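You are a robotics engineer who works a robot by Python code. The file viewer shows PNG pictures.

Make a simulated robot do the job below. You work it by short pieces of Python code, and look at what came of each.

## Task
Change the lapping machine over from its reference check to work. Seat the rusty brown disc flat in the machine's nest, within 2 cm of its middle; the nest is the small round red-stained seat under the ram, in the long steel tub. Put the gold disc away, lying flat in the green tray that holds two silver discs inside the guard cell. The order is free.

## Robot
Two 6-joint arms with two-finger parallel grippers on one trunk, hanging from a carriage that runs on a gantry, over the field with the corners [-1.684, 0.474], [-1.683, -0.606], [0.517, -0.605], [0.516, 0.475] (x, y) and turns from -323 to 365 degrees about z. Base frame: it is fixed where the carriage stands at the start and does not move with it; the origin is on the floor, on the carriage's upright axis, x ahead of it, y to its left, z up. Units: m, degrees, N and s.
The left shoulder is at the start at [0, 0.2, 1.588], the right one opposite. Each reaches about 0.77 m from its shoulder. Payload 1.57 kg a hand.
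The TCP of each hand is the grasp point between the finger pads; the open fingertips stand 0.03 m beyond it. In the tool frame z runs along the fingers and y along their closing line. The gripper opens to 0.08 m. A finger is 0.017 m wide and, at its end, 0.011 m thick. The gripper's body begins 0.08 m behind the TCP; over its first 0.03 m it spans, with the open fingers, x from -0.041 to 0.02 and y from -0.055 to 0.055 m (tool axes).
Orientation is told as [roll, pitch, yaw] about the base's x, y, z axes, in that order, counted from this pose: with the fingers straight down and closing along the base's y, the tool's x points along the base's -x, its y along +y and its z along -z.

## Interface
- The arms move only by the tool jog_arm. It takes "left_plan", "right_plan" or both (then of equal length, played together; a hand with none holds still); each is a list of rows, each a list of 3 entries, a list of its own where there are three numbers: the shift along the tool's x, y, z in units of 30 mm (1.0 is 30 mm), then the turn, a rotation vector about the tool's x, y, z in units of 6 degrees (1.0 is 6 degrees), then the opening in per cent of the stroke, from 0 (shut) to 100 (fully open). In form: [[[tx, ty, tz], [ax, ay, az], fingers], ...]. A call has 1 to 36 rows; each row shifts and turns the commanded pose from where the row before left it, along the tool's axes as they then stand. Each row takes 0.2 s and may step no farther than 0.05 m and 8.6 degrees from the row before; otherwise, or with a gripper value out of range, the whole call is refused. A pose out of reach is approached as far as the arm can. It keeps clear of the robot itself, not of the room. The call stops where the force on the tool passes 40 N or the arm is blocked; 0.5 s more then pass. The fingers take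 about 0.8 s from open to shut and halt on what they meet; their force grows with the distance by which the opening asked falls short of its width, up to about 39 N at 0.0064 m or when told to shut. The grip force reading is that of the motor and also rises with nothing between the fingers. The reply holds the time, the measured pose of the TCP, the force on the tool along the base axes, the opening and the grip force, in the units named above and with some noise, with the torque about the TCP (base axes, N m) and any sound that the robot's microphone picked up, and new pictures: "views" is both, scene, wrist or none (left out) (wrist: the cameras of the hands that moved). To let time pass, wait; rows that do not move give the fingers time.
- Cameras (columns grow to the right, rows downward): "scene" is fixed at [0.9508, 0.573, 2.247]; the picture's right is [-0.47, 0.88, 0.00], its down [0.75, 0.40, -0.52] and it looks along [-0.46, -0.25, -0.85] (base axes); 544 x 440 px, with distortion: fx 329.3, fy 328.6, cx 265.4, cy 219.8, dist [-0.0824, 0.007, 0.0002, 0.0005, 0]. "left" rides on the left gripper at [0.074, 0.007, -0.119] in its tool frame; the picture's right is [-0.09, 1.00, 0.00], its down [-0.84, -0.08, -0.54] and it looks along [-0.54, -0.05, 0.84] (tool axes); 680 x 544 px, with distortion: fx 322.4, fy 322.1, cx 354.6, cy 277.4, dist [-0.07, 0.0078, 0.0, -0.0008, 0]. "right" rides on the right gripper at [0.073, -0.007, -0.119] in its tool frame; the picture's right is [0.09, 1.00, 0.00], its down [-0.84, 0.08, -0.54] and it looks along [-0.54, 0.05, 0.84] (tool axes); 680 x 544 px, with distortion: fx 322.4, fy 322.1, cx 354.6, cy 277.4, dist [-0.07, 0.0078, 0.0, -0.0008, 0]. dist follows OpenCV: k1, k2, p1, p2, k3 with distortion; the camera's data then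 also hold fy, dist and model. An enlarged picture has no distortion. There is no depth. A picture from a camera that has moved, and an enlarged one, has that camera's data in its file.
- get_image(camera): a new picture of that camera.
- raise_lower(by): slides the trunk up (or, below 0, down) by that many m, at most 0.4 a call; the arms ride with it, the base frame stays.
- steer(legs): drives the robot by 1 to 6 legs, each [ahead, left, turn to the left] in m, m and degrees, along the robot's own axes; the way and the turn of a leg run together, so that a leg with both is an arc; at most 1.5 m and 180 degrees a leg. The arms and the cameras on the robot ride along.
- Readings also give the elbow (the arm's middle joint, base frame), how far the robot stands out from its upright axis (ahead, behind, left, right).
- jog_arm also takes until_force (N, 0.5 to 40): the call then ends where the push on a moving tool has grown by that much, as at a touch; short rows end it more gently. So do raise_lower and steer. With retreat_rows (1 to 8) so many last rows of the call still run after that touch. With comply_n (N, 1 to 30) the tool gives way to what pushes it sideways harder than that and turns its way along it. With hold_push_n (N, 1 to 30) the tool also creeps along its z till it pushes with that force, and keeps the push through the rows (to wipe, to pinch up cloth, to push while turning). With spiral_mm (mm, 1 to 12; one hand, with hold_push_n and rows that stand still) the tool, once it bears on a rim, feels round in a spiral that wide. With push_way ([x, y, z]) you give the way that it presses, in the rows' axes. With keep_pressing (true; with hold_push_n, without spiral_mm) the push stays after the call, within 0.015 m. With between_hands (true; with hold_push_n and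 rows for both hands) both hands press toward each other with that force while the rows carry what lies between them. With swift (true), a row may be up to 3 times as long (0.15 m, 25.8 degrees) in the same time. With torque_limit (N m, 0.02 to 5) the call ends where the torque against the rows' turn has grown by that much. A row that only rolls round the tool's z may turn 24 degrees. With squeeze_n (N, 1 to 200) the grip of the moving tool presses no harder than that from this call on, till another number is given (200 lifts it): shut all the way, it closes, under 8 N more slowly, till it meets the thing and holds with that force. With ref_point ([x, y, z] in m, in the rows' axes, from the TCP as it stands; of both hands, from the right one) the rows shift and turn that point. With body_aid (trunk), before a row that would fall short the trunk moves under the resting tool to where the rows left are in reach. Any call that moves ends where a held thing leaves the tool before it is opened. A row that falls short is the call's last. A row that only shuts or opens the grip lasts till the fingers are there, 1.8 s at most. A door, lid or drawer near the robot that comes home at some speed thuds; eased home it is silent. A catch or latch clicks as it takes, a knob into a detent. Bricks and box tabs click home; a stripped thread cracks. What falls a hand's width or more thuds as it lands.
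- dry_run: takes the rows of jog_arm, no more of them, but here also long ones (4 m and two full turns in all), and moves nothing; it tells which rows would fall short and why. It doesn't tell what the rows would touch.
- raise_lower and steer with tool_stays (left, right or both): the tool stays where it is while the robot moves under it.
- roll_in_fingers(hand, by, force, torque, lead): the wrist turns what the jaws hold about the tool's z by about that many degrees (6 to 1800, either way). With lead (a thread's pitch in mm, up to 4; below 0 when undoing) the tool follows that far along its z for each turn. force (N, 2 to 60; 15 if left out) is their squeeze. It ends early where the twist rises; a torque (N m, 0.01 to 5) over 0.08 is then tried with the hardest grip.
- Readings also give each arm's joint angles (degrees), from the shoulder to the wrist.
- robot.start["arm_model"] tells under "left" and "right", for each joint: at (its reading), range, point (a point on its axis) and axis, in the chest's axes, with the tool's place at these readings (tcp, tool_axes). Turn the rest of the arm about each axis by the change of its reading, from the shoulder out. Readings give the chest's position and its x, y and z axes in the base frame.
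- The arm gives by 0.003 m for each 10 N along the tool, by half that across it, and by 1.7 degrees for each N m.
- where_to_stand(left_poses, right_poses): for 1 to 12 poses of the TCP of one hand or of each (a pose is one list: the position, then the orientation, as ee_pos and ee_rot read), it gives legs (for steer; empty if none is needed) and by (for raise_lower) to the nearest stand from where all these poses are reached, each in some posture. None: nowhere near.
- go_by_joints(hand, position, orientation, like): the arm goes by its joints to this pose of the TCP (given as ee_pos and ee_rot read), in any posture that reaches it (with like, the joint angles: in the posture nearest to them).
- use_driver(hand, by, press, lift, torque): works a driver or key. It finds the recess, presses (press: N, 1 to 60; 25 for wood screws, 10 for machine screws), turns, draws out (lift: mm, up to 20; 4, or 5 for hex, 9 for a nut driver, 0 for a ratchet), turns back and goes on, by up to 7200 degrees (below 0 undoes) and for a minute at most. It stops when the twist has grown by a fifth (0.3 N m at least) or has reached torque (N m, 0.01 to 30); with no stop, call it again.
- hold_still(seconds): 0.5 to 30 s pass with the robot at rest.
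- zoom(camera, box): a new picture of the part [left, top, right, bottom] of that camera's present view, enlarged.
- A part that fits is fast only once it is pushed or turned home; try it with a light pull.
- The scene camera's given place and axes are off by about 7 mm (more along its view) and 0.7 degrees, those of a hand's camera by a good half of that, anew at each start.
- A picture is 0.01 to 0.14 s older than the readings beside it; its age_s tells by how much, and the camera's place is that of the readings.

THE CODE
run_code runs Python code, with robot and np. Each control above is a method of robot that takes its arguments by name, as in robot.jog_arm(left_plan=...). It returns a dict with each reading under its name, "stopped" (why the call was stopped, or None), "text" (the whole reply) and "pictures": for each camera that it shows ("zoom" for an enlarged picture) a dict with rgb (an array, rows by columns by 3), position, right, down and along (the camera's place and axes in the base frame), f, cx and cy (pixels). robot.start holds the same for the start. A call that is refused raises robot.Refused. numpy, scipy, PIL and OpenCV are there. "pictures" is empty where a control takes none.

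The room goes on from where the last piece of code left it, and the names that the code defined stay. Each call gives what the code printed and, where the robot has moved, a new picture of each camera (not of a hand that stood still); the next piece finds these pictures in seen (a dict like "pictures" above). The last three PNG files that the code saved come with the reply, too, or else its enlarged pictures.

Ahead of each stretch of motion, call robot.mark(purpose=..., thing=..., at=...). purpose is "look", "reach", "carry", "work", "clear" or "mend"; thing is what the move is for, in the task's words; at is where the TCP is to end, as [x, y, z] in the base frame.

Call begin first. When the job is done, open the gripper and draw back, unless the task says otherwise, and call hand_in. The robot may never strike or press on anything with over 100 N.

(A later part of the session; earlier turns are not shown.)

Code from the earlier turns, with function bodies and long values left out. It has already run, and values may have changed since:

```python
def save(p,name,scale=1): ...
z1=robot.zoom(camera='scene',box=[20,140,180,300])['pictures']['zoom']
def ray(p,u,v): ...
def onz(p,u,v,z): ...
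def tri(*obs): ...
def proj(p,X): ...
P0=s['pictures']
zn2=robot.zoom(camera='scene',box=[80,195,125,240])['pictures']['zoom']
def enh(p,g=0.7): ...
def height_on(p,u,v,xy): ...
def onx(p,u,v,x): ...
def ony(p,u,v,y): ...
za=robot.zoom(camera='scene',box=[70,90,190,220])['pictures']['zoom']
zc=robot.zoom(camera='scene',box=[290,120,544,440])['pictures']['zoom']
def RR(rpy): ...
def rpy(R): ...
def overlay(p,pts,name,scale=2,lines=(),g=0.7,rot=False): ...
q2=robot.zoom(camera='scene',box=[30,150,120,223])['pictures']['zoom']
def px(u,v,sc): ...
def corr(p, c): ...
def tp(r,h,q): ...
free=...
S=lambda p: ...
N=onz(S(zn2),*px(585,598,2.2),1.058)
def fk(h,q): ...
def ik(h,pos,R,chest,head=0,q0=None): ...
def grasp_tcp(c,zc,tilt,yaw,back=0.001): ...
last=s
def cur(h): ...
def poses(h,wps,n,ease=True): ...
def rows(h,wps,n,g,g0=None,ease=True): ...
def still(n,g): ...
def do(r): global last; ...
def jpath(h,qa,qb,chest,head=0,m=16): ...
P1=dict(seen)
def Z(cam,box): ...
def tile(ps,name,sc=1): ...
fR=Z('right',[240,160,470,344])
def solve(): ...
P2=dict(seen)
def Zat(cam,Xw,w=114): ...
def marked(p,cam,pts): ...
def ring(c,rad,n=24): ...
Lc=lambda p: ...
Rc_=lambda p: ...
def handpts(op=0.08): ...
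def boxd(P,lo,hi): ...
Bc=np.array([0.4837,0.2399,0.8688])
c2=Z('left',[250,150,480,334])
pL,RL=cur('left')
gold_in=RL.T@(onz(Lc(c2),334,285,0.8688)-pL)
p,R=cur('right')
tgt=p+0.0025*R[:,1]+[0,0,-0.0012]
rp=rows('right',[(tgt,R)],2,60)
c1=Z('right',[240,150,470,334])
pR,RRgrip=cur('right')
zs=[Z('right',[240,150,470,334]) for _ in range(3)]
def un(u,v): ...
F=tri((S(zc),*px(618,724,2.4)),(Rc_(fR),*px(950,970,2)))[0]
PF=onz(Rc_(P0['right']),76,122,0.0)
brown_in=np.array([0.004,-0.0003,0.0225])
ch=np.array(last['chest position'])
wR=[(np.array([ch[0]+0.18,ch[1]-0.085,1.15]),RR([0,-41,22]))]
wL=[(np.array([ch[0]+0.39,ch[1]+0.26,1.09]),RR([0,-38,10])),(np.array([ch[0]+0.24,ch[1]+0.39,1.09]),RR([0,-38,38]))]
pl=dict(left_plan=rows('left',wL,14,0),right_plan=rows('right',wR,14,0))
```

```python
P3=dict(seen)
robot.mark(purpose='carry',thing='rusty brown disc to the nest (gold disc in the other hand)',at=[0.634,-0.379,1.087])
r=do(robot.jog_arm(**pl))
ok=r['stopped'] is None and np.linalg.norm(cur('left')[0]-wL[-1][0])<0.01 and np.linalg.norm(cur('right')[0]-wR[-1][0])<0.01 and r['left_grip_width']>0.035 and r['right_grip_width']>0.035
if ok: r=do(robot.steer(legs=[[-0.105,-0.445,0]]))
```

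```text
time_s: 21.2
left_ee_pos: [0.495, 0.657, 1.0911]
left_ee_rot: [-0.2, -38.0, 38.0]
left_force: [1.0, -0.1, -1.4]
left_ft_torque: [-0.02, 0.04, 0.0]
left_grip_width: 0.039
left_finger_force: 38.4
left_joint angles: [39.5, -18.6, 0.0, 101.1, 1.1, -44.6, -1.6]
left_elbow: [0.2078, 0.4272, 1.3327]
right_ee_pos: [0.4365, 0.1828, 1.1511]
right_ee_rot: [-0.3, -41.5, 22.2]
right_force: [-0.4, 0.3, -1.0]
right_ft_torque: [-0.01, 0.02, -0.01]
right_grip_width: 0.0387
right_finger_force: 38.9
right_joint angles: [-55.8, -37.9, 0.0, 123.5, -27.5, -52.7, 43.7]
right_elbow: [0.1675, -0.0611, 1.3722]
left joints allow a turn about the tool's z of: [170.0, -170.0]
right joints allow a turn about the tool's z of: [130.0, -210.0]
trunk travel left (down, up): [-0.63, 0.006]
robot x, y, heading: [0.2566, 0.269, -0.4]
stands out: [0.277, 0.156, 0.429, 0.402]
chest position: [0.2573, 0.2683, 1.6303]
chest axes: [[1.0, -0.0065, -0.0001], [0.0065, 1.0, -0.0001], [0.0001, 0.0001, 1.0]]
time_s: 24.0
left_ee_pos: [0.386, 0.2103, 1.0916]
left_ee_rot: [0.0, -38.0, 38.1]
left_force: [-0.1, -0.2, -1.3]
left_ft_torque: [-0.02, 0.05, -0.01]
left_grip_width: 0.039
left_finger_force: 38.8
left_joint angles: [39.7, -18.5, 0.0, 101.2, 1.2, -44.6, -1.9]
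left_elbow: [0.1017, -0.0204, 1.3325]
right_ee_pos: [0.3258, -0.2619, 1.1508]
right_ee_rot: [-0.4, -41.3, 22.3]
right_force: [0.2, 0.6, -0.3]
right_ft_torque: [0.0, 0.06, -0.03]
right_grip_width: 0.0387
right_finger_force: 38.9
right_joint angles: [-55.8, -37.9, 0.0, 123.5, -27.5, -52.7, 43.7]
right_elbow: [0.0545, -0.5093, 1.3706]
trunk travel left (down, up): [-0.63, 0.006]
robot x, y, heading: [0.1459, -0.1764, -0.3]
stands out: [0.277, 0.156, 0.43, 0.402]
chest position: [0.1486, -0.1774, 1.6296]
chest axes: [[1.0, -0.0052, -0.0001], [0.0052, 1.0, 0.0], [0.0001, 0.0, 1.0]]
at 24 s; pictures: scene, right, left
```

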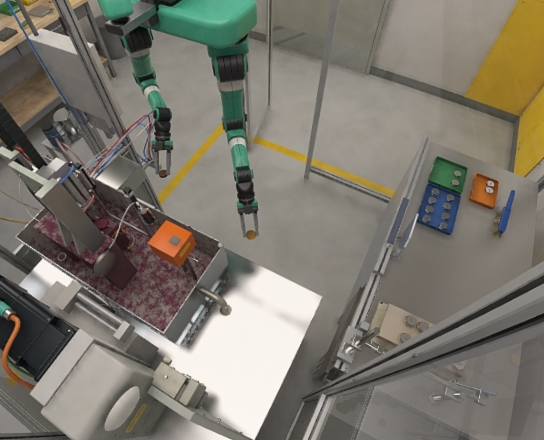

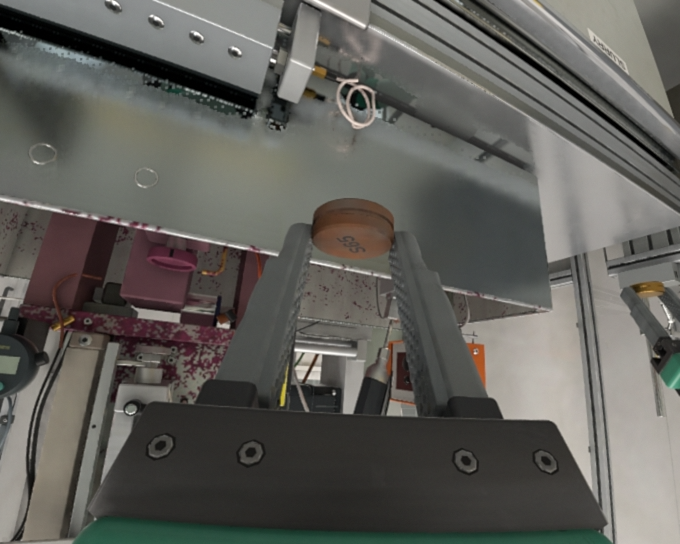

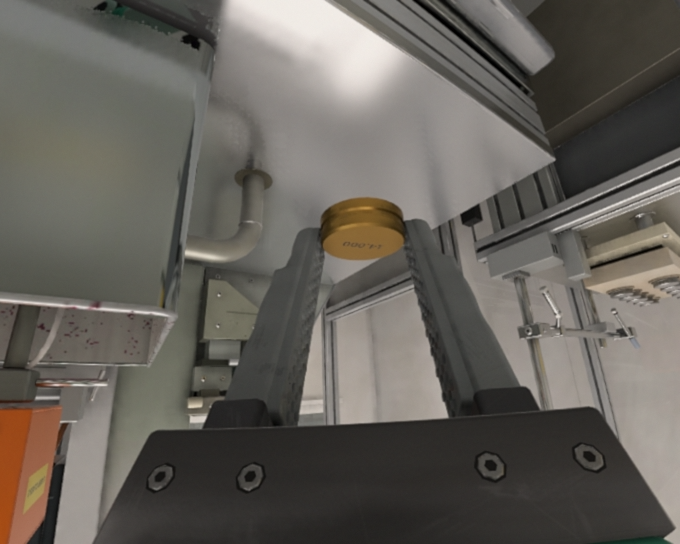

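```python
P4=dict(seen); r4=last
n1=Z('right',[115,212,229,303]); n2=Z('right',[0,190,300,430])
save(np.rot90(enh(P4['right']),2),'r.png',2)
save(marked(n1,'right',ring(N,.029)),'t1.png',2)
save(np.rot90(enh(n2),2),'t2.png',2); print(n2['rgb'].shape)
```

```text
(545, 680, 3)
at 24 s; pictures: r.png, t1.png, t2.png
```

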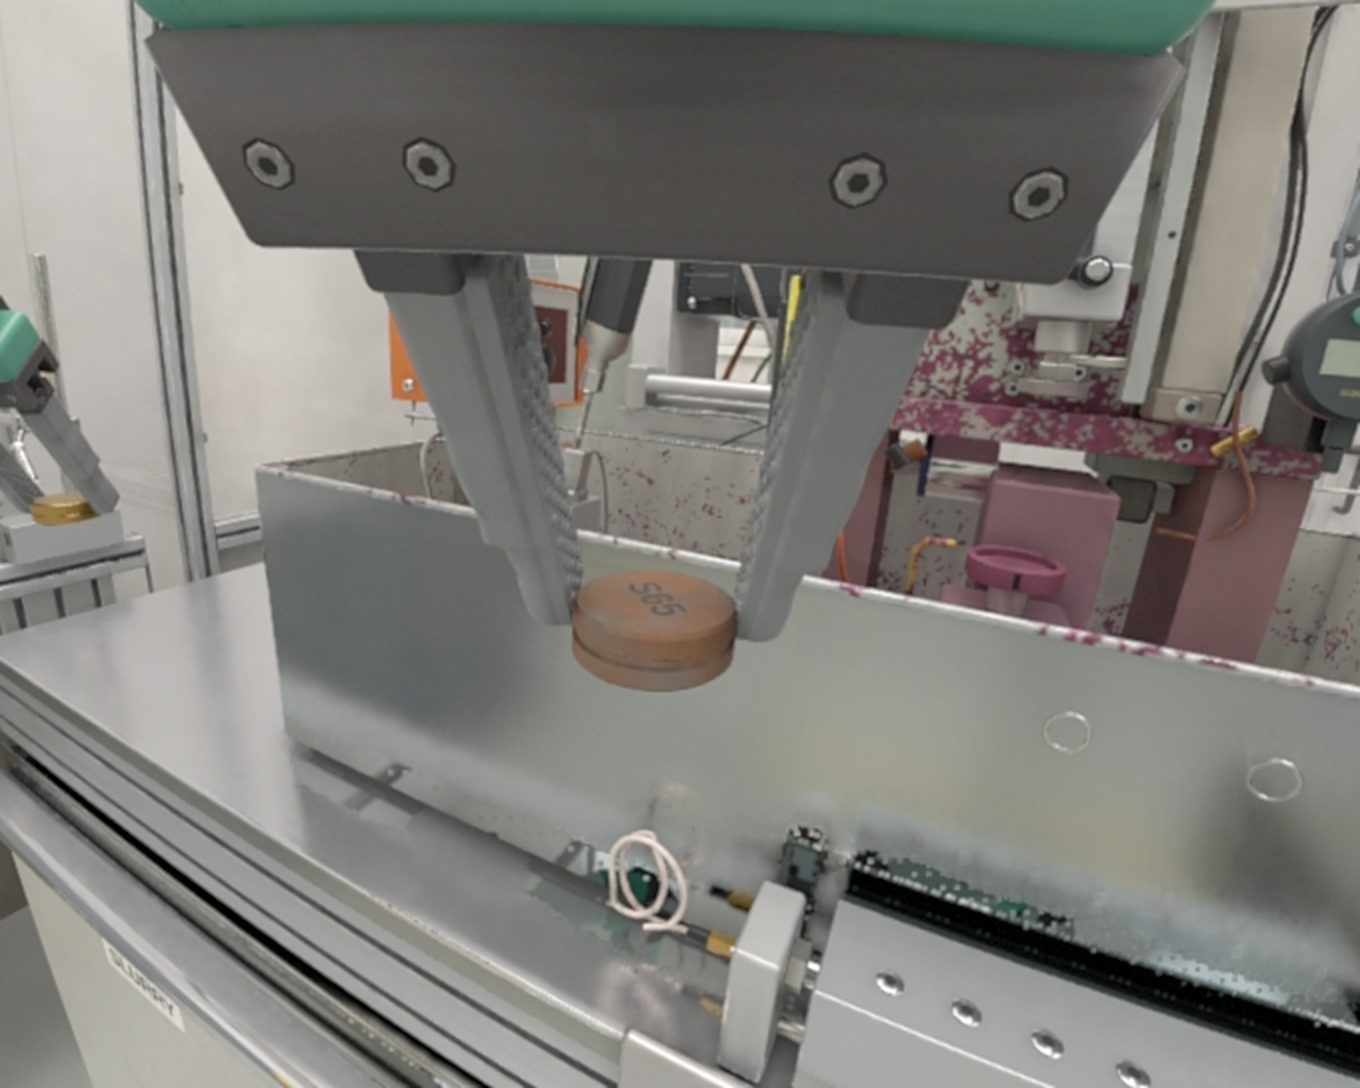

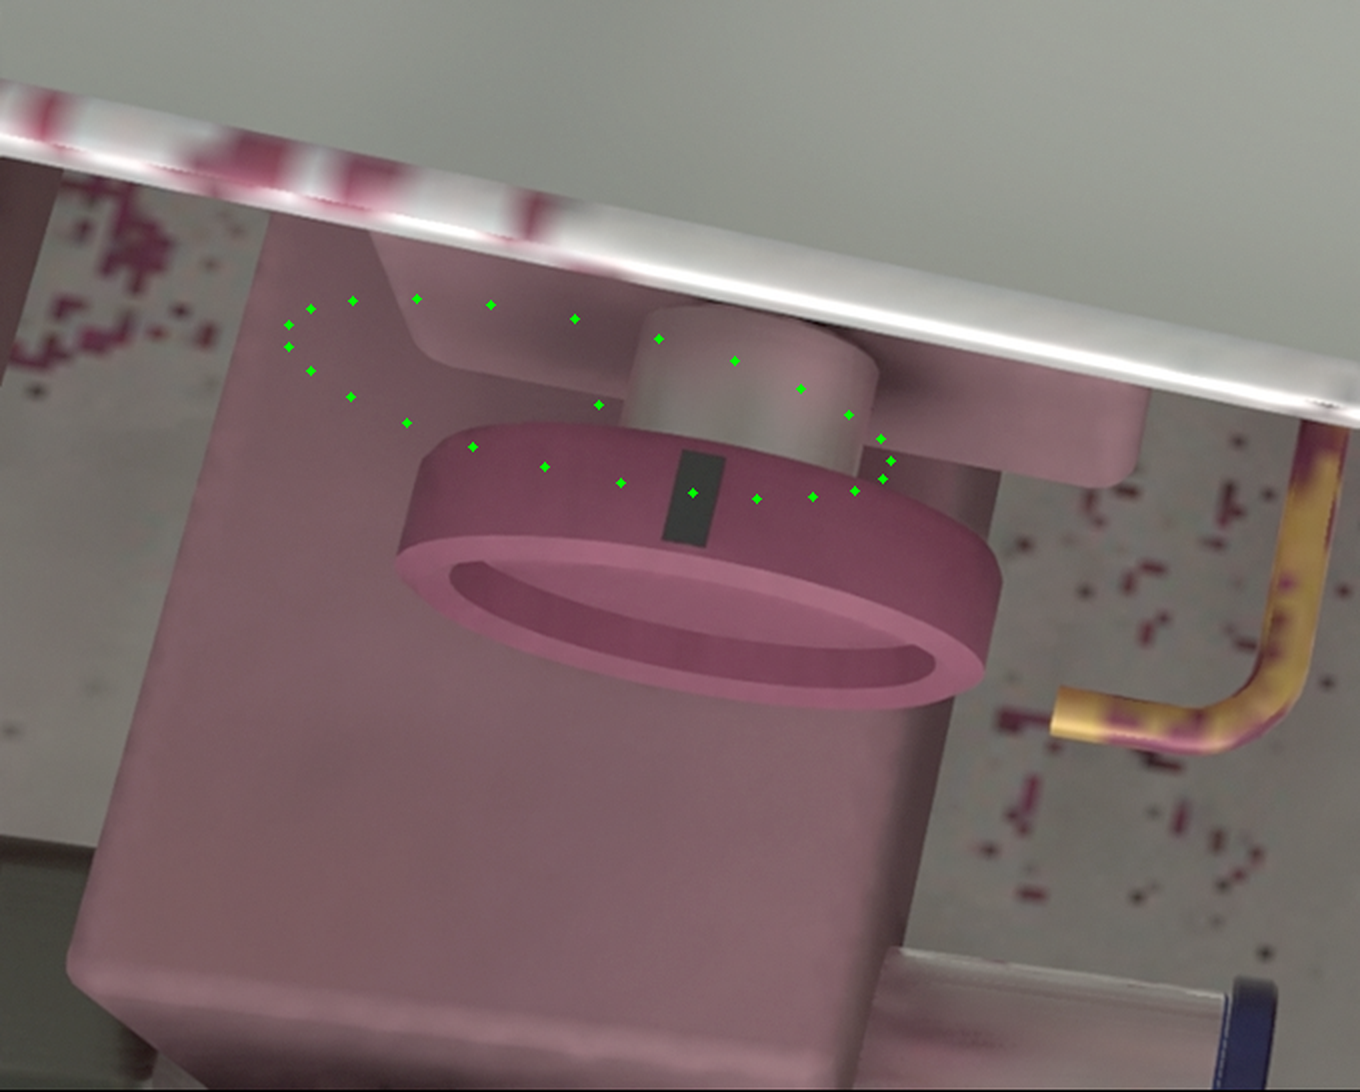

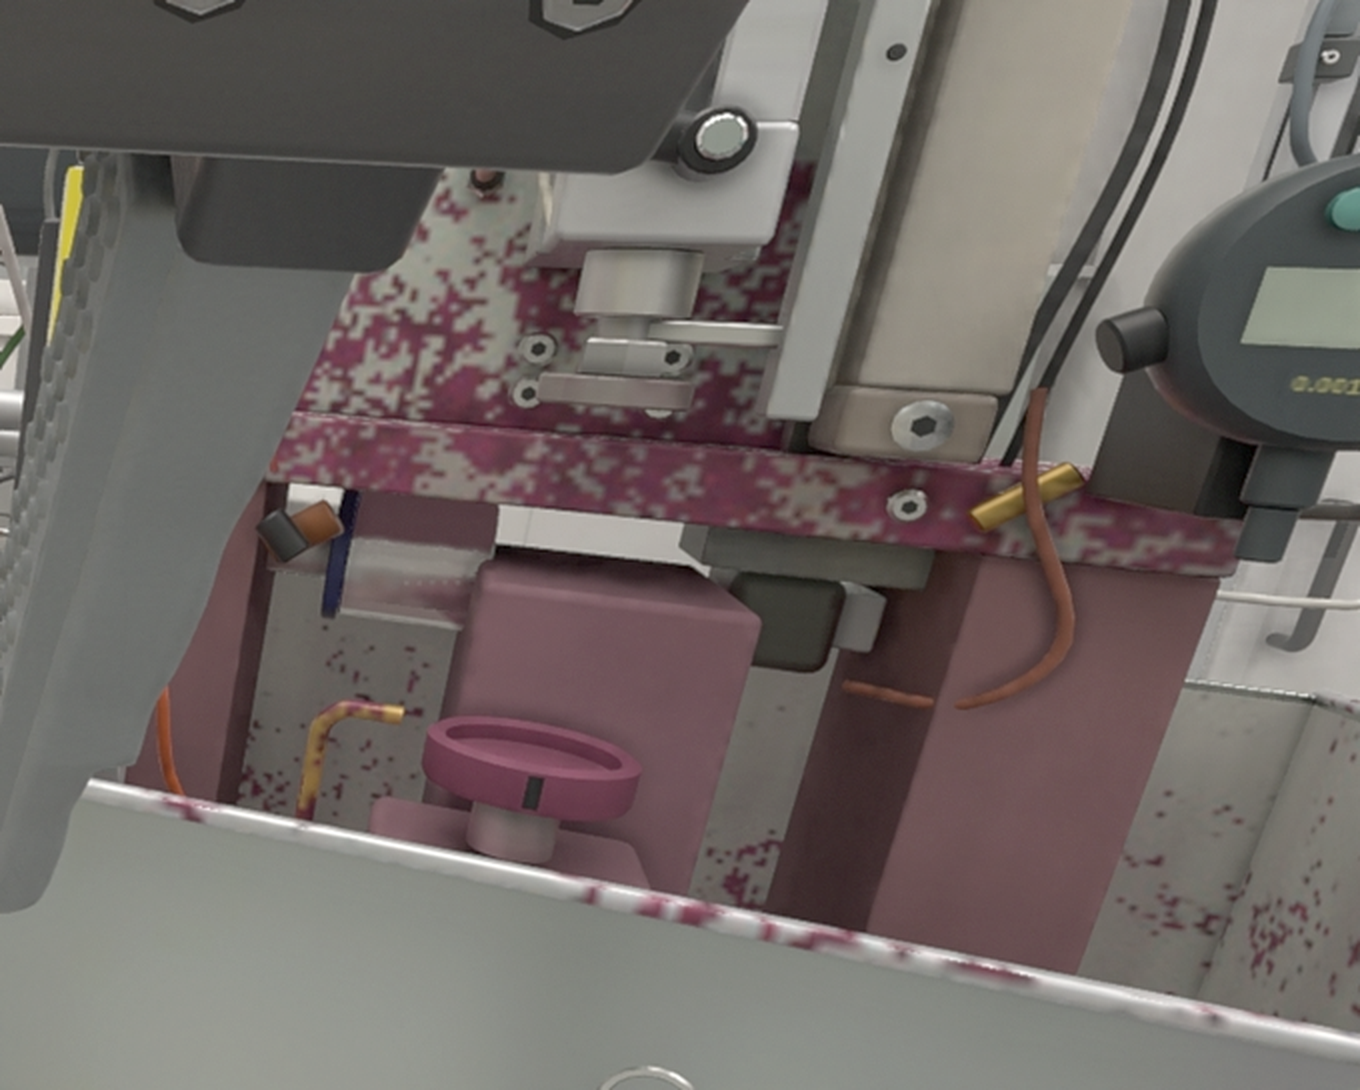

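```python
def un2(u,v): return (679.5-u/2,544.5-v/2)
free['nest']=[('scene',zn2,px(585,598,2.2),2),('right',n1,px(694,625,2),4)]
free['nozzle']=[('scene',zn2,px(709,659,2.2),2),('right',n1,px(1054,711,2),4)]
free['pad']=[('scene',zn2,px(328,288,2.2),4),('right',n2,un2(617,376),3)]
free['fit']=[('scene',q2,px(925,620,2.5),2),('right',n2,un2(722,134),3)]
C,X,f=solve(); print(C,X,f[-16:].round(1),sep='\n')
N=X['nest']
print('r',np.linalg.norm(onx(Rc_(n1),*px(449,578,2),N[0])-onx(Rc_(n1),*px(936,664,2),N[0]))/2)
print('depth',onx(Rc_(n1),*px(690,637,2),N[0]+.024)[2]-onx(Rc_(n1),*px(681,675,2),N[0]+.024)[2])
for xw in (0.49,0.495): print('rim',onx(Rc_(n1),*px(700,297,2),xw),onx(S(q2),*px(1200,560,2.5),xw))
print('cyl bottom',onx(Rc_(n2),*un2(660,243),N[0]-0.022),'pad bottom',onx(Rc_(n2),*un2(617,408),N[0]-0.018),'fit bottom',onx(Rc_(n2),*un2(715,174),N[0]-0.04))
print('post tops',onz(S(z1),545/2.5,182/2.5,1.24),onz(S(z1),890/2.5,350/2.5,1.24))
print('sensor left', [onx(Rc_(n2),*un2(300,530),x) for x in (0.6,0.65,0.7)])
print('hose right', [onx(Rc_(n2),*un2(850,688),x) for x in (0.6,0.65,0.7)])
print('rail right', [onx(Rc_(n2),*un2(775,415),x) for x in (0.6,0.65,0.7)])
print('yellow', [onx(Rc_(P4['right']),*un(795,280),x) for x in (0.52,0.54)])
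```

```text
gap,tip [0.0413 0.0301]
{'scene': array([ 0.003 ,  0.0054, -0.0025,  0.0016, -0.0002, -0.0048]), 'left': array([-0.0016, -0.0053, -0.0014, -0.0029,  0.0005,  0.0057]), 'right': array([ 0.0002,  0.0056,  0.0047, -0.0002, -0.0016,  0.0006])}
{'brown': array([0.4688, 0.2941, 0.8687]), 'gold': array([0.7653, 0.3567, 0.8689]), 'flange': array([0.6697, 0.2412, 0.8551]), 'tcorner': array([0.4189, 0.5832, 0.8536]), 'nest': array([ 0.6504, -0.3653,  1.0788]), 'nozzle': array([ 0.6508, -0.3291,  1.0827]), 'pad': array([ 0.6506, -0.3651,  1.1895]), 'fit': array([ 0.6063, -0.3715,  1.248 ])}
[-0.8 -0.6  0.9 -0.5  0.6  0.4 -0.7  0.4 -0.3 -0.3  0.3 -0.2  0.5  0.8 -0.6  0.6]
r 0.02398510035770322
depth -0.004684385704006866
rim [ 0.49   -0.3536  1.0953] [ 0.49   -0.4637  1.0881]
rim [ 0.495  -0.3542  1.0936] [ 0.495  -0.4525  1.1007]
cyl bottom [ 0.6284 -0.3659  1.224 ] pad bottom [ 0.6324 -0.3654  1.1816] fit bottom [ 0.6104 -0.372   1.2388]
post tops [ 0.5295 -0.5247  1.24  ] [ 0.5293 -0.2513  1.24  ]
sensor left [array([ 0.6   , -0.2929,  1.1427]), array([ 0.65  , -0.2895,  1.1367]), array([ 0.7   , -0.2861,  1.1306])]
hose right [array([ 0.6   , -0.4241,  1.12  ]), array([ 0.65  , -0.4373,  1.1111]), array([ 0.7   , -0.4505,  1.1021])]
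rail right [array([ 0.6   , -0.3946,  1.1834]), array([ 0.65  , -0.4041,  1.1824]), array([ 0.7   , -0.4136,  1.1815])]
yellow [array([ 0.52  , -0.2379,  1.2265]), array([ 0.54  , -0.2327,  1.2287])]
at 24 s; pictures: none, as the robot has not moved
```

```python
def byD(D,rp,inn=None):
    R=RR(rp); return (np.array(D,float)-R@(brown_in if inn is None else inn),R)
obst={'rim':([0.488,-0.65,0.85],[0.497,0.154,1.098]),'postL':([0.515,-0.272,0.87],[0.56,-0.23,1.25]),'postR':([0.515,-0.55,0.87],[0.56,-0.49,1.27]),
      'pad':([0.632,-0.385,1.181],[0.67,-0.346,1.19]),'cyl':([0.627,-0.39,1.223],[0.68,-0.34,1.46]),'fit':([0.605,-0.382,1.239],[0.63,-0.34,1.258])}
def check(h,w,n,op=0.04,obs=None,head=0):
    q=last[h+'_joint angles']; ch=np.array(last['chest position'])
    hp=np.vstack([handpts(op),[(-0.041,0,z) for z in np.linspace(-0.08,-0.2,25)]])
    for p2,R2 in poses(h,w,n):
        q,e,el,wr=ik(h,p2,R2,ch,head,q); print(p2,q,e,{k:round(float(boxd(p2+hp@R2.T,*b)),3) for k,b in (obs or obst).items()})
wR=[byD([0.43,-0.345,1.138],[0,-43,6]),byD([0.50,-0.366,1.135],[0,-43,2]),byD([0.55,-0.3665,1.119],[0,-42.5,1.5]),byD([0.592,-0.3665,1.102],[0,-42,1.5])]
check('right',wR,16)
pl=dict(right_plan=rows('right',wR,16,0))
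print(robot.dry_run(**pl)['text'])
```

```text
[ 0.3298 -0.2684  1.1516] [-53.6 -38.4   0.  124.  -27.1 -52.4  43. ] 0.0 {'rim': 0.124, 'postL': 0.146, 'postR': 0.244, 'pad': 0.271, 'cyl': 0.275, 'fit': 0.26}
[ 0.3362 -0.2779  1.1527] [-48.1 -38.7   0.  124.3 -25.  -50.5  38.9] 0.0 {'rim': 0.119, 'postL': 0.143, 'postR': 0.232, 'pad': 0.263, 'cyl': 0.267, 'fit': 0.253}
[ 0.3454 -0.2899  1.1539] [-40.2 -38.7   0.  124.4 -21.2 -48.2  32.3] 0.0 {'rim': 0.112, 'postL': 0.139, 'postR': 0.217, 'pad': 0.253, 'cyl': 0.258, 'fit': 0.243}
[ 0.3575 -0.3033  1.1551] [-30.9 -38.    0.  124.3 -15.7 -46.3  23.4] 0.0 {'rim': 0.103, 'postL': 0.135, 'postR': 0.198, 'pad': 0.241, 'cyl': 0.246, 'fit': 0.232}
[ 0.3725 -0.3173  1.1561] [-21.6 -36.5   0.  123.8  -9.7 -45.6  14.2] 0.0 {'rim': 0.091, 'postL': 0.121, 'postR': 0.177, 'pad': 0.227, 'cyl': 0.233, 'fit': 0.219}
[ 0.3903 -0.3307  1.1568] [-14.  -33.9   0.  122.9  -4.8 -46.3   7. ] 0.0 {'rim': 0.077, 'postL': 0.103, 'postR': 0.155, 'pad': 0.21, 'cyl': 0.217, 'fit': 0.204}
[ 0.4104 -0.3425  1.1572] [ -8.7 -30.5   0.  121.4  -1.8 -47.9   2.7] 0.0 {'rim': 0.063, 'postL': 0.085, 'postR': 0.134, 'pad': 0.192, 'cyl': 0.2, 'fit': 0.187}
[ 0.4329 -0.3526  1.157 ] [ -5.1 -26.4   0.  119.2  -0.3 -49.8   0.5] 0.0 {'rim': 0.05, 'postL': 0.069, 'postR': 0.114, 'pad': 0.171, 'cyl': 0.18, 'fit': 0.17}
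[ 0.4587 -0.3615  1.156 ] [ -2.6 -21.5   0.  116.    0.4 -51.5  -0.5] 0.0 {'rim': 0.032, 'postL': 0.058, 'postR': 0.096, 'pad': 0.148, 'cyl': 0.159, 'fit': 0.151}
[ 0.4843 -0.366   1.1544] [ -1.7 -16.7   0.  112.2   0.3 -52.5  -0.4] 0.0 {'rim': 0.026, 'postL': 0.056, 'postR': 0.088, 'pad': 0.125, 'cyl': 0.14, 'fit': 0.135}
[ 0.5077 -0.3664  1.1497] [ -1.7 -12.2   0.  107.4   0.  -52.4  -0. ] 0.0 {'rim': 0.03, 'postL': 0.056, 'postR': 0.085, 'pad': 0.106, 'cyl': 0.125, 'fit': 0.121}
[ 0.5289 -0.3665  1.1416] [ -1.6  -8.    0.  101.8  -0.1 -51.2   0.1] 0.0 {'rim': 0.042, 'postL': 0.052, 'postR': 0.076, 'pad': 0.092, 'cyl': 0.116, 'fit': 0.1}
[ 0.547  -0.3665  1.1349] [ -1.5  -4.3   0.   96.7  -0.  -49.9   0. ] 0.0 {'rim': 0.049, 'postL': 0.046, 'postR': 0.073, 'pad': 0.084, 'cyl': 0.103, 'fit': 0.083}
[ 0.5617 -0.3665  1.1292] [ -1.4  -1.3   0.   92.1   0.1 -48.6  -0.1] 0.0 {'rim': 0.059, 'postL': 0.046, 'postR': 0.073, 'pad': 0.077, 'cyl': 0.089, 'fit': 0.07}
[ 0.5727 -0.3665  1.1245] [ -1.4   1.    0.   88.5   0.1 -47.3  -0.2] 0.0 {'rim': 0.062, 'postL': 0.046, 'postR': 0.072, 'pad': 0.072, 'cyl': 0.078, 'fit': 0.062}
[ 0.5799 -0.3665  1.1214] [ -1.3   2.5   0.   85.9   0.2 -46.4  -0.2] 0.0 {'rim': 0.065, 'postL': 0.046, 'postR': 0.072, 'pad': 0.069, 'cyl': 0.071, 'fit': 0.057}
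every row is in reach
at 24 s; pictures: scene
```

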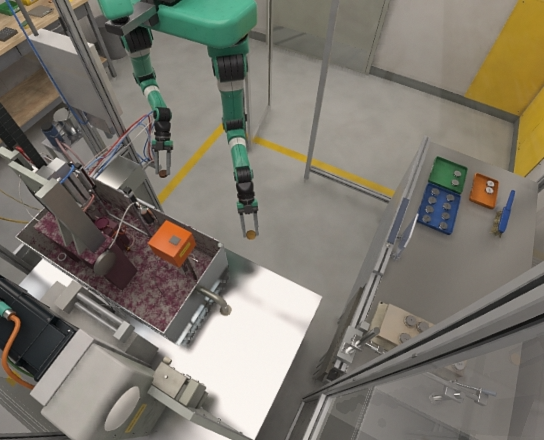

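```python
fin=byD([N[0]-0.0005,N[1]-0.001,N[2]-0.0047+0.014],[0,-39,1.5])
robot.mark(purpose='carry',thing='rusty brown disc',at=fin[0].tolist())
r=do(robot.jog_arm(**pl))
n3=Z('right',[270,185,440,321]); save(marked(n3,'right',ring(N,.029)+ring(N,.024)),'t1.png',2)
n4=Z('scene',[65,165,155,238]); save(enh(n4),'t2.png',2.2)
n5=robot.get_image(camera='right')['pictures']['right']; save(np.rot90(enh(n5),2),'r.png',2)
```

```text
time_s: 27.7
left_ee_pos: [0.3861, 0.2111, 1.0913]
left_ee_rot: [0.0, -38.0, 38.1]
left_force: [0.5, 0.1, -1.3]
left_ft_torque: [0.01, 0.02, 0.05]
left_grip_width: 0.039
left_finger_force: 38.9
left_joint angles: [39.7, -18.5, 0.0, 101.2, 1.2, -44.6, -1.9]
left_elbow: [0.1017, -0.0204, 1.3325]
right_ee_pos: [0.5812, -0.3682, 1.1224]
right_ee_rot: [0.1, -42.0, 1.6]
right_force: [0.2, 0.5, -1.9]
right_ft_torque: [-0.01, 0.0, 0.02]
right_grip_width: 0.0387
right_finger_force: 38.9
right_joint angles: [-1.4, 2.9, 0.0, 85.5, 0.6, -46.5, -0.8]
right_elbow: [0.199, -0.3766, 1.3315]
right joints allow a turn about the tool's z of: [170.0, -170.0]
trunk travel left (down, up): [-0.63, 0.006]
robot x, y, heading: [0.1457, -0.1767, -0.3]
stands out: [0.46, 0.115, 0.429, 0.264]
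chest position: [0.1485, -0.1778, 1.6296]
chest axes: [[1.0, -0.0052, -0.0001], [0.0052, 1.0, 0.0], [0.0001, 0.0, 1.0]]
at 28 s; pictures: scene, right, t1.png, t2.png, r.png
```

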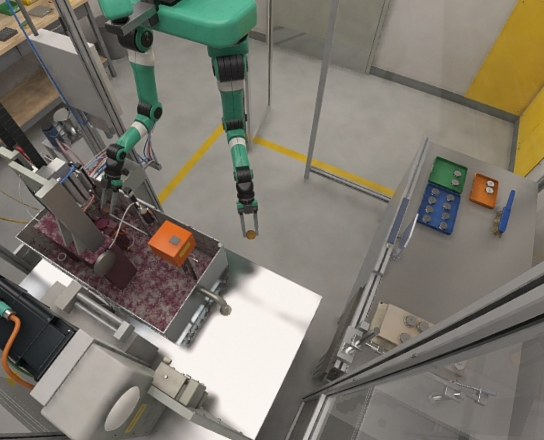

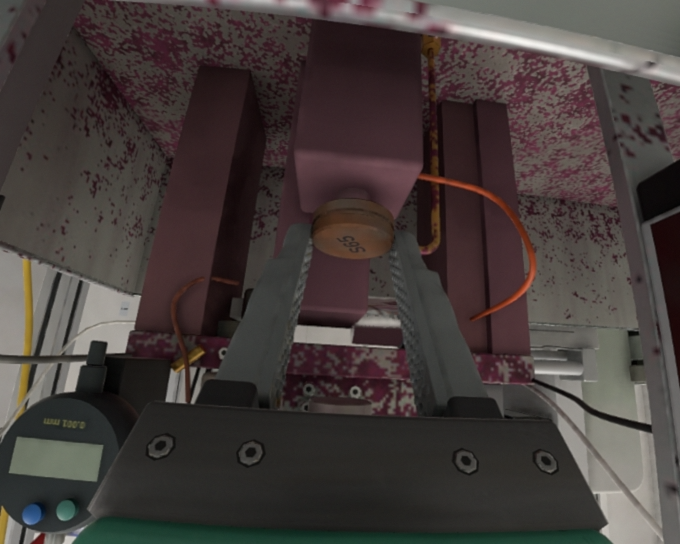

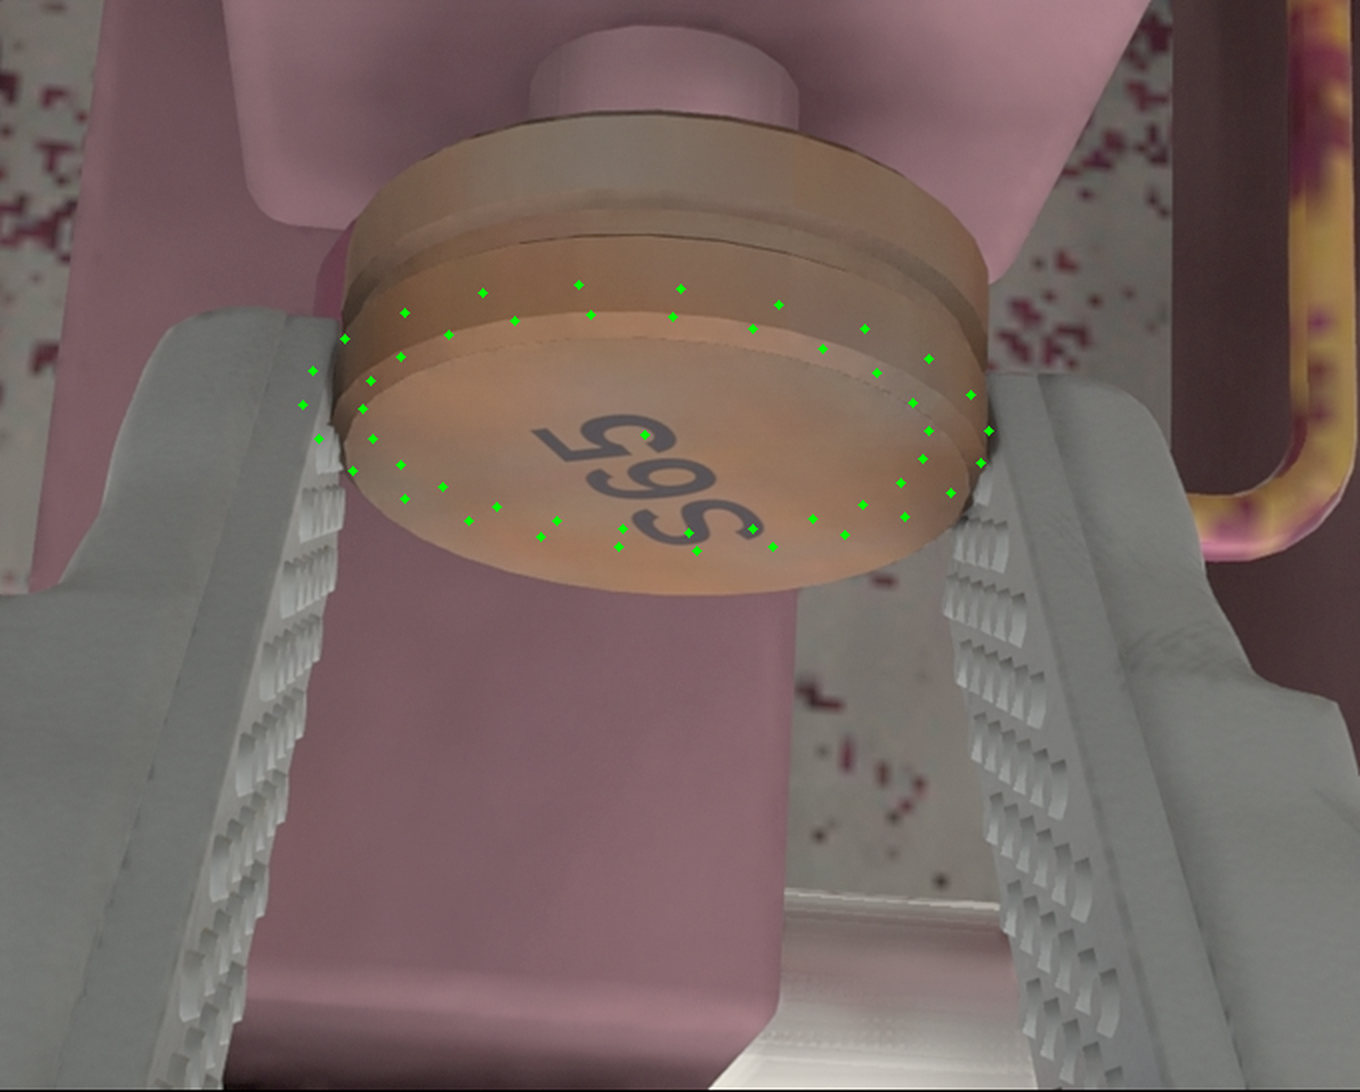

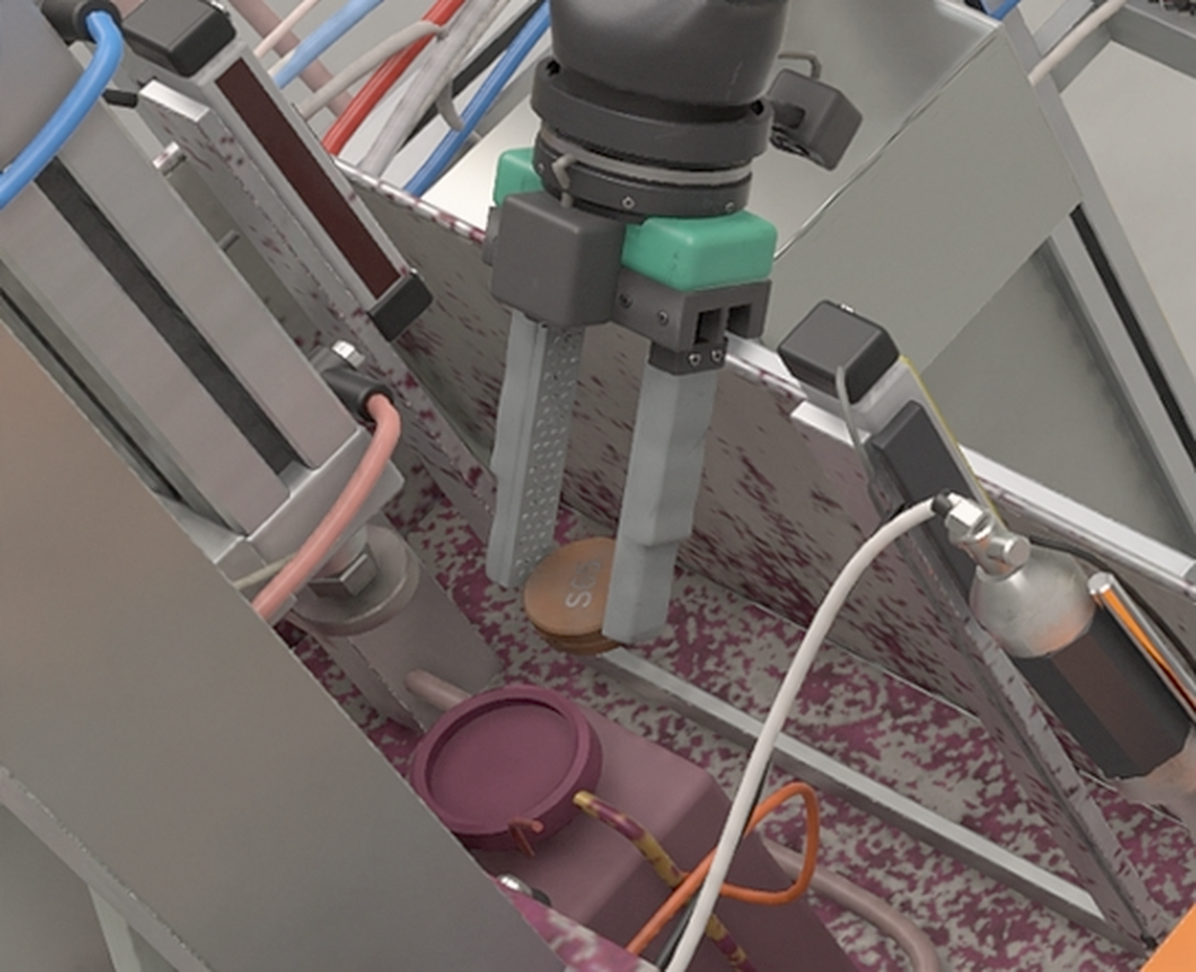

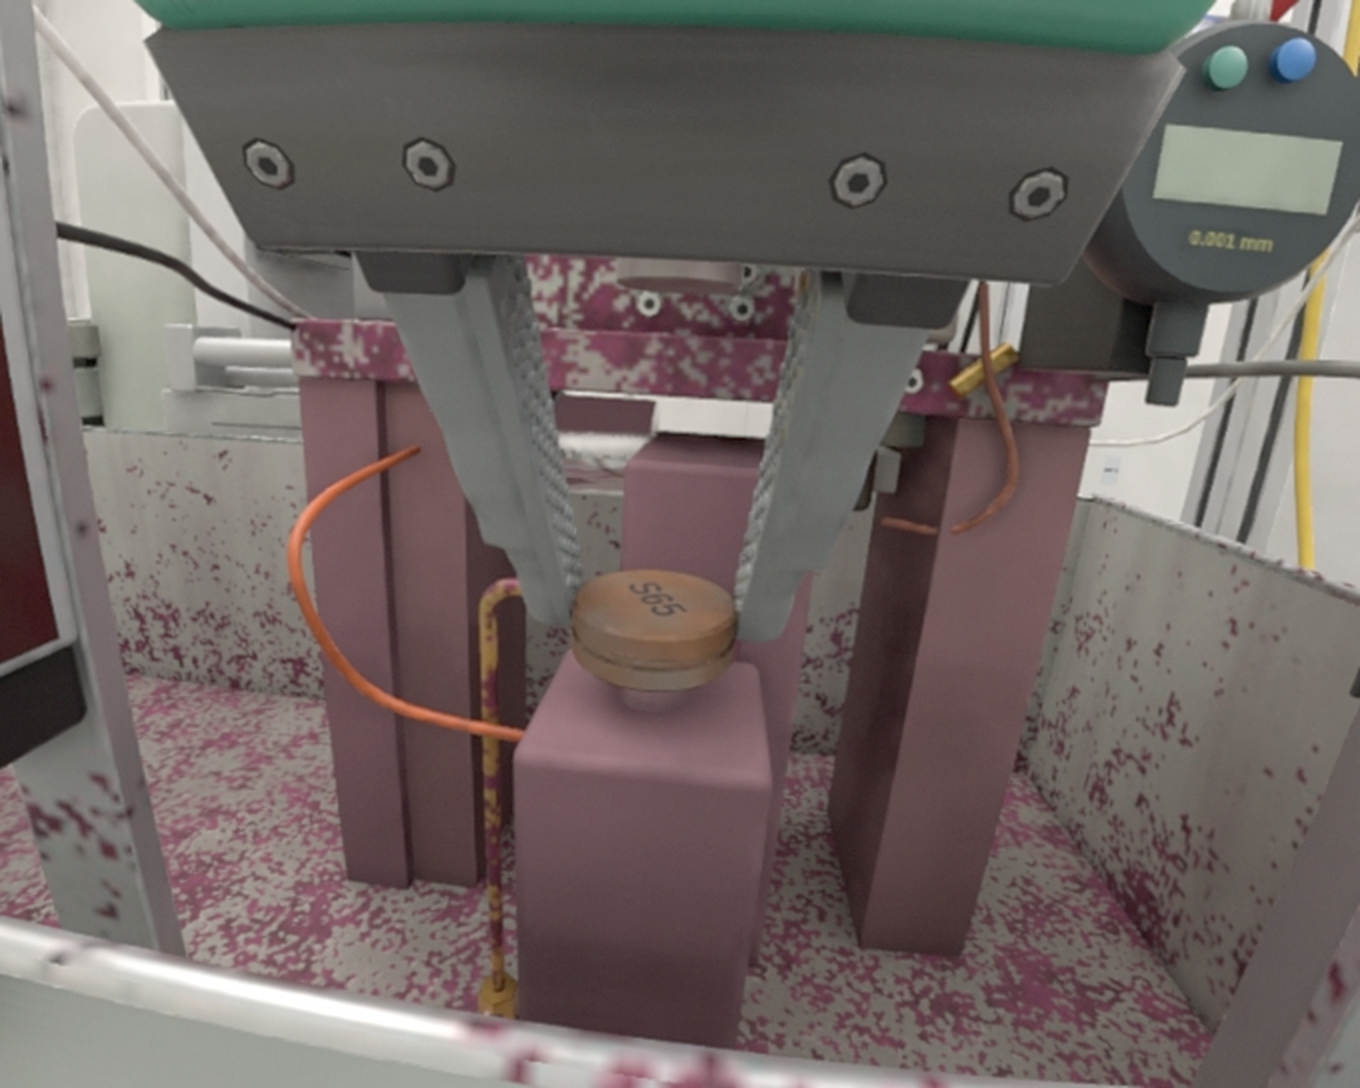

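```python
p,R=cur('right'); D=p+R@brown_in
Ds=onz(S(n4),*px(579,588,2.2),D[2]); Ns=onz(S(n4),*px(501,760,2.2),N[2]); print(D,Ds,Ns,N)
print('stem',onx(Rc_(n3),*px(663,105,2),N[0]),'edge',onx(Rc_(n3),*px(314,310,2),N[0]))
print('pad',onx(Rc_(n5),*un(680,288),N[0]))
Dt=D+(Ns-Ds); print(Dt)
wR=[byD([0.625,Dt[1]-0.0005,1.1005],[0,-41.5,1.5]),byD([Dt[0]-0.0005,Dt[1]-0.0005,1.098],[0,-40,1.5])]
check('right',wR,7)
```

```text
[ 0.5933 -0.3681  1.103 ] [ 0.5936 -0.3696  1.103 ] [ 0.6507 -0.3644  1.0788] [ 0.6504 -0.3653  1.0788]
stem [ 0.6504 -0.3655  1.0476] edge [ 0.6504 -0.3942  1.0701]
pad [ 0.6504 -0.3662  1.1818]
[ 0.6504 -0.3629  1.0788]
[ 0.5857 -0.3672  1.1221] [ -1.1   3.6   0.   84.7   0.5 -46.4  -0.7] 0.0 {'rim': 0.062, 'postL': 0.046, 'postR': 0.071, 'pad': 0.066, 'cyl': 0.065, 'fit': 0.052}
[ 0.5937 -0.3655  1.1215] [ -1.5   5.3   0.   82.6   0.1 -46.   -0.1] 0.0 {'rim': 0.057, 'postL': 0.045, 'postR': 0.073, 'pad': 0.061, 'cyl': 0.057, 'fit': 0.046}
[ 0.6043 -0.3639  1.1207] [ -1.8   7.6   0.   79.6  -0.2 -45.5   0.4] 0.0 {'rim': 0.052, 'postL': 0.043, 'postR': 0.074, 'pad': 0.053, 'cyl': 0.047, 'fit': 0.038}
[ 0.6156 -0.3635  1.1198] [ -1.8  10.1   0.   76.2  -0.3 -44.8   0.4] 0.0 {'rim': 0.048, 'postL': 0.043, 'postR': 0.074, 'pad': 0.042, 'cyl': 0.037, 'fit': 0.03}
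[ 0.6261 -0.3634  1.1189] [ -1.8  12.6   0.   72.8  -0.2 -44.5   0.4] 0.0 {'rim': 0.047, 'postL': 0.043, 'postR': 0.074, 'pad': 0.031, 'cyl': 0.027, 'fit': 0.022}
[ 0.6341 -0.3634  1.1182] [ -1.7  14.7   0.   70.   -0.2 -44.3   0.3] 0.0 {'rim': 0.048, 'postL': 0.043, 'postR': 0.074, 'pad': 0.024, 'cyl': 0.021, 'fit': 0.015}
[ 0.6385 -0.3634  1.1178] [ -1.7  15.9   0.   68.3  -0.2 -44.2   0.3] 0.0 {'rim': 0.048, 'postL': 0.044, 'postR': 0.074, 'pad': 0.02, 'cyl': 0.018, 'fit': 0.011}
at 28 s; pictures: none, as the robot has not moved
```

```python
wR=[byD([0.625,-0.366,1.1005],[0,-41.5,1.5]),byD([0.6497,-0.3655,1.0975],[0,-40,1.5])]
r=do(robot.jog_arm(right_plan=rows('right',wR,8,0)))
p,R=cur('right'); D=p+R@brown_in; print(D)
n3=Z('right',[250,120,460,288]); save(marked(n3,'right',ring(N,.029)+ring(N,.024)),'t1.png',2)
n4=Z('scene',[65,175,155,248]); save(marked(n4,'scene',[D,N])[:442,:544],'t2.png',2.4)
```

```text
time_s: 29.6
left_ee_pos: [0.3862, 0.2112, 1.0914]
left_ee_rot: [0.0, -38.0, 38.1]
left_force: [0.3, 0.5, -1.5]
left_ft_torque: [-0.02, 0.05, -0.05]
left_grip_width: 0.039
left_finger_force: 37.9
left_joint angles: [39.7, -18.5, 0.0, 101.2, 1.2, -44.6, -1.9]
left_elbow: [0.1017, -0.0204, 1.3325]
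right_ee_pos: [0.6379, -0.3649, 1.1167]
right_ee_rot: [-0.1, -40.5, 1.2]
right_force: [0.2, -0.1, -1.0]
right_ft_torque: [0.01, 0.01, 0.01]
right_grip_width: 0.0387
right_finger_force: 38.7
right_joint angles: [-1.9, 15.8, 0.0, 67.5, -0.5, -42.9, 0.7]
right_elbow: [0.2637, -0.3742, 1.3498]
right joints allow a turn about the tool's z of: [170.0, -170.0]
trunk travel left (down, up): [-0.63, 0.006]
robot x, y, heading: [0.1457, -0.1767, -0.3]
stands out: [0.516, 0.115, 0.429, 0.265]
chest position: [0.1485, -0.1778, 1.6296]
chest axes: [[1.0, -0.0052, 0.0], [0.0052, 1.0, 0.0], [0.0, 0.0, 1.0]]
[ 0.6495 -0.365   1.097 ]
at 30 s; pictures: scene, right, t1.png, t2.png
```

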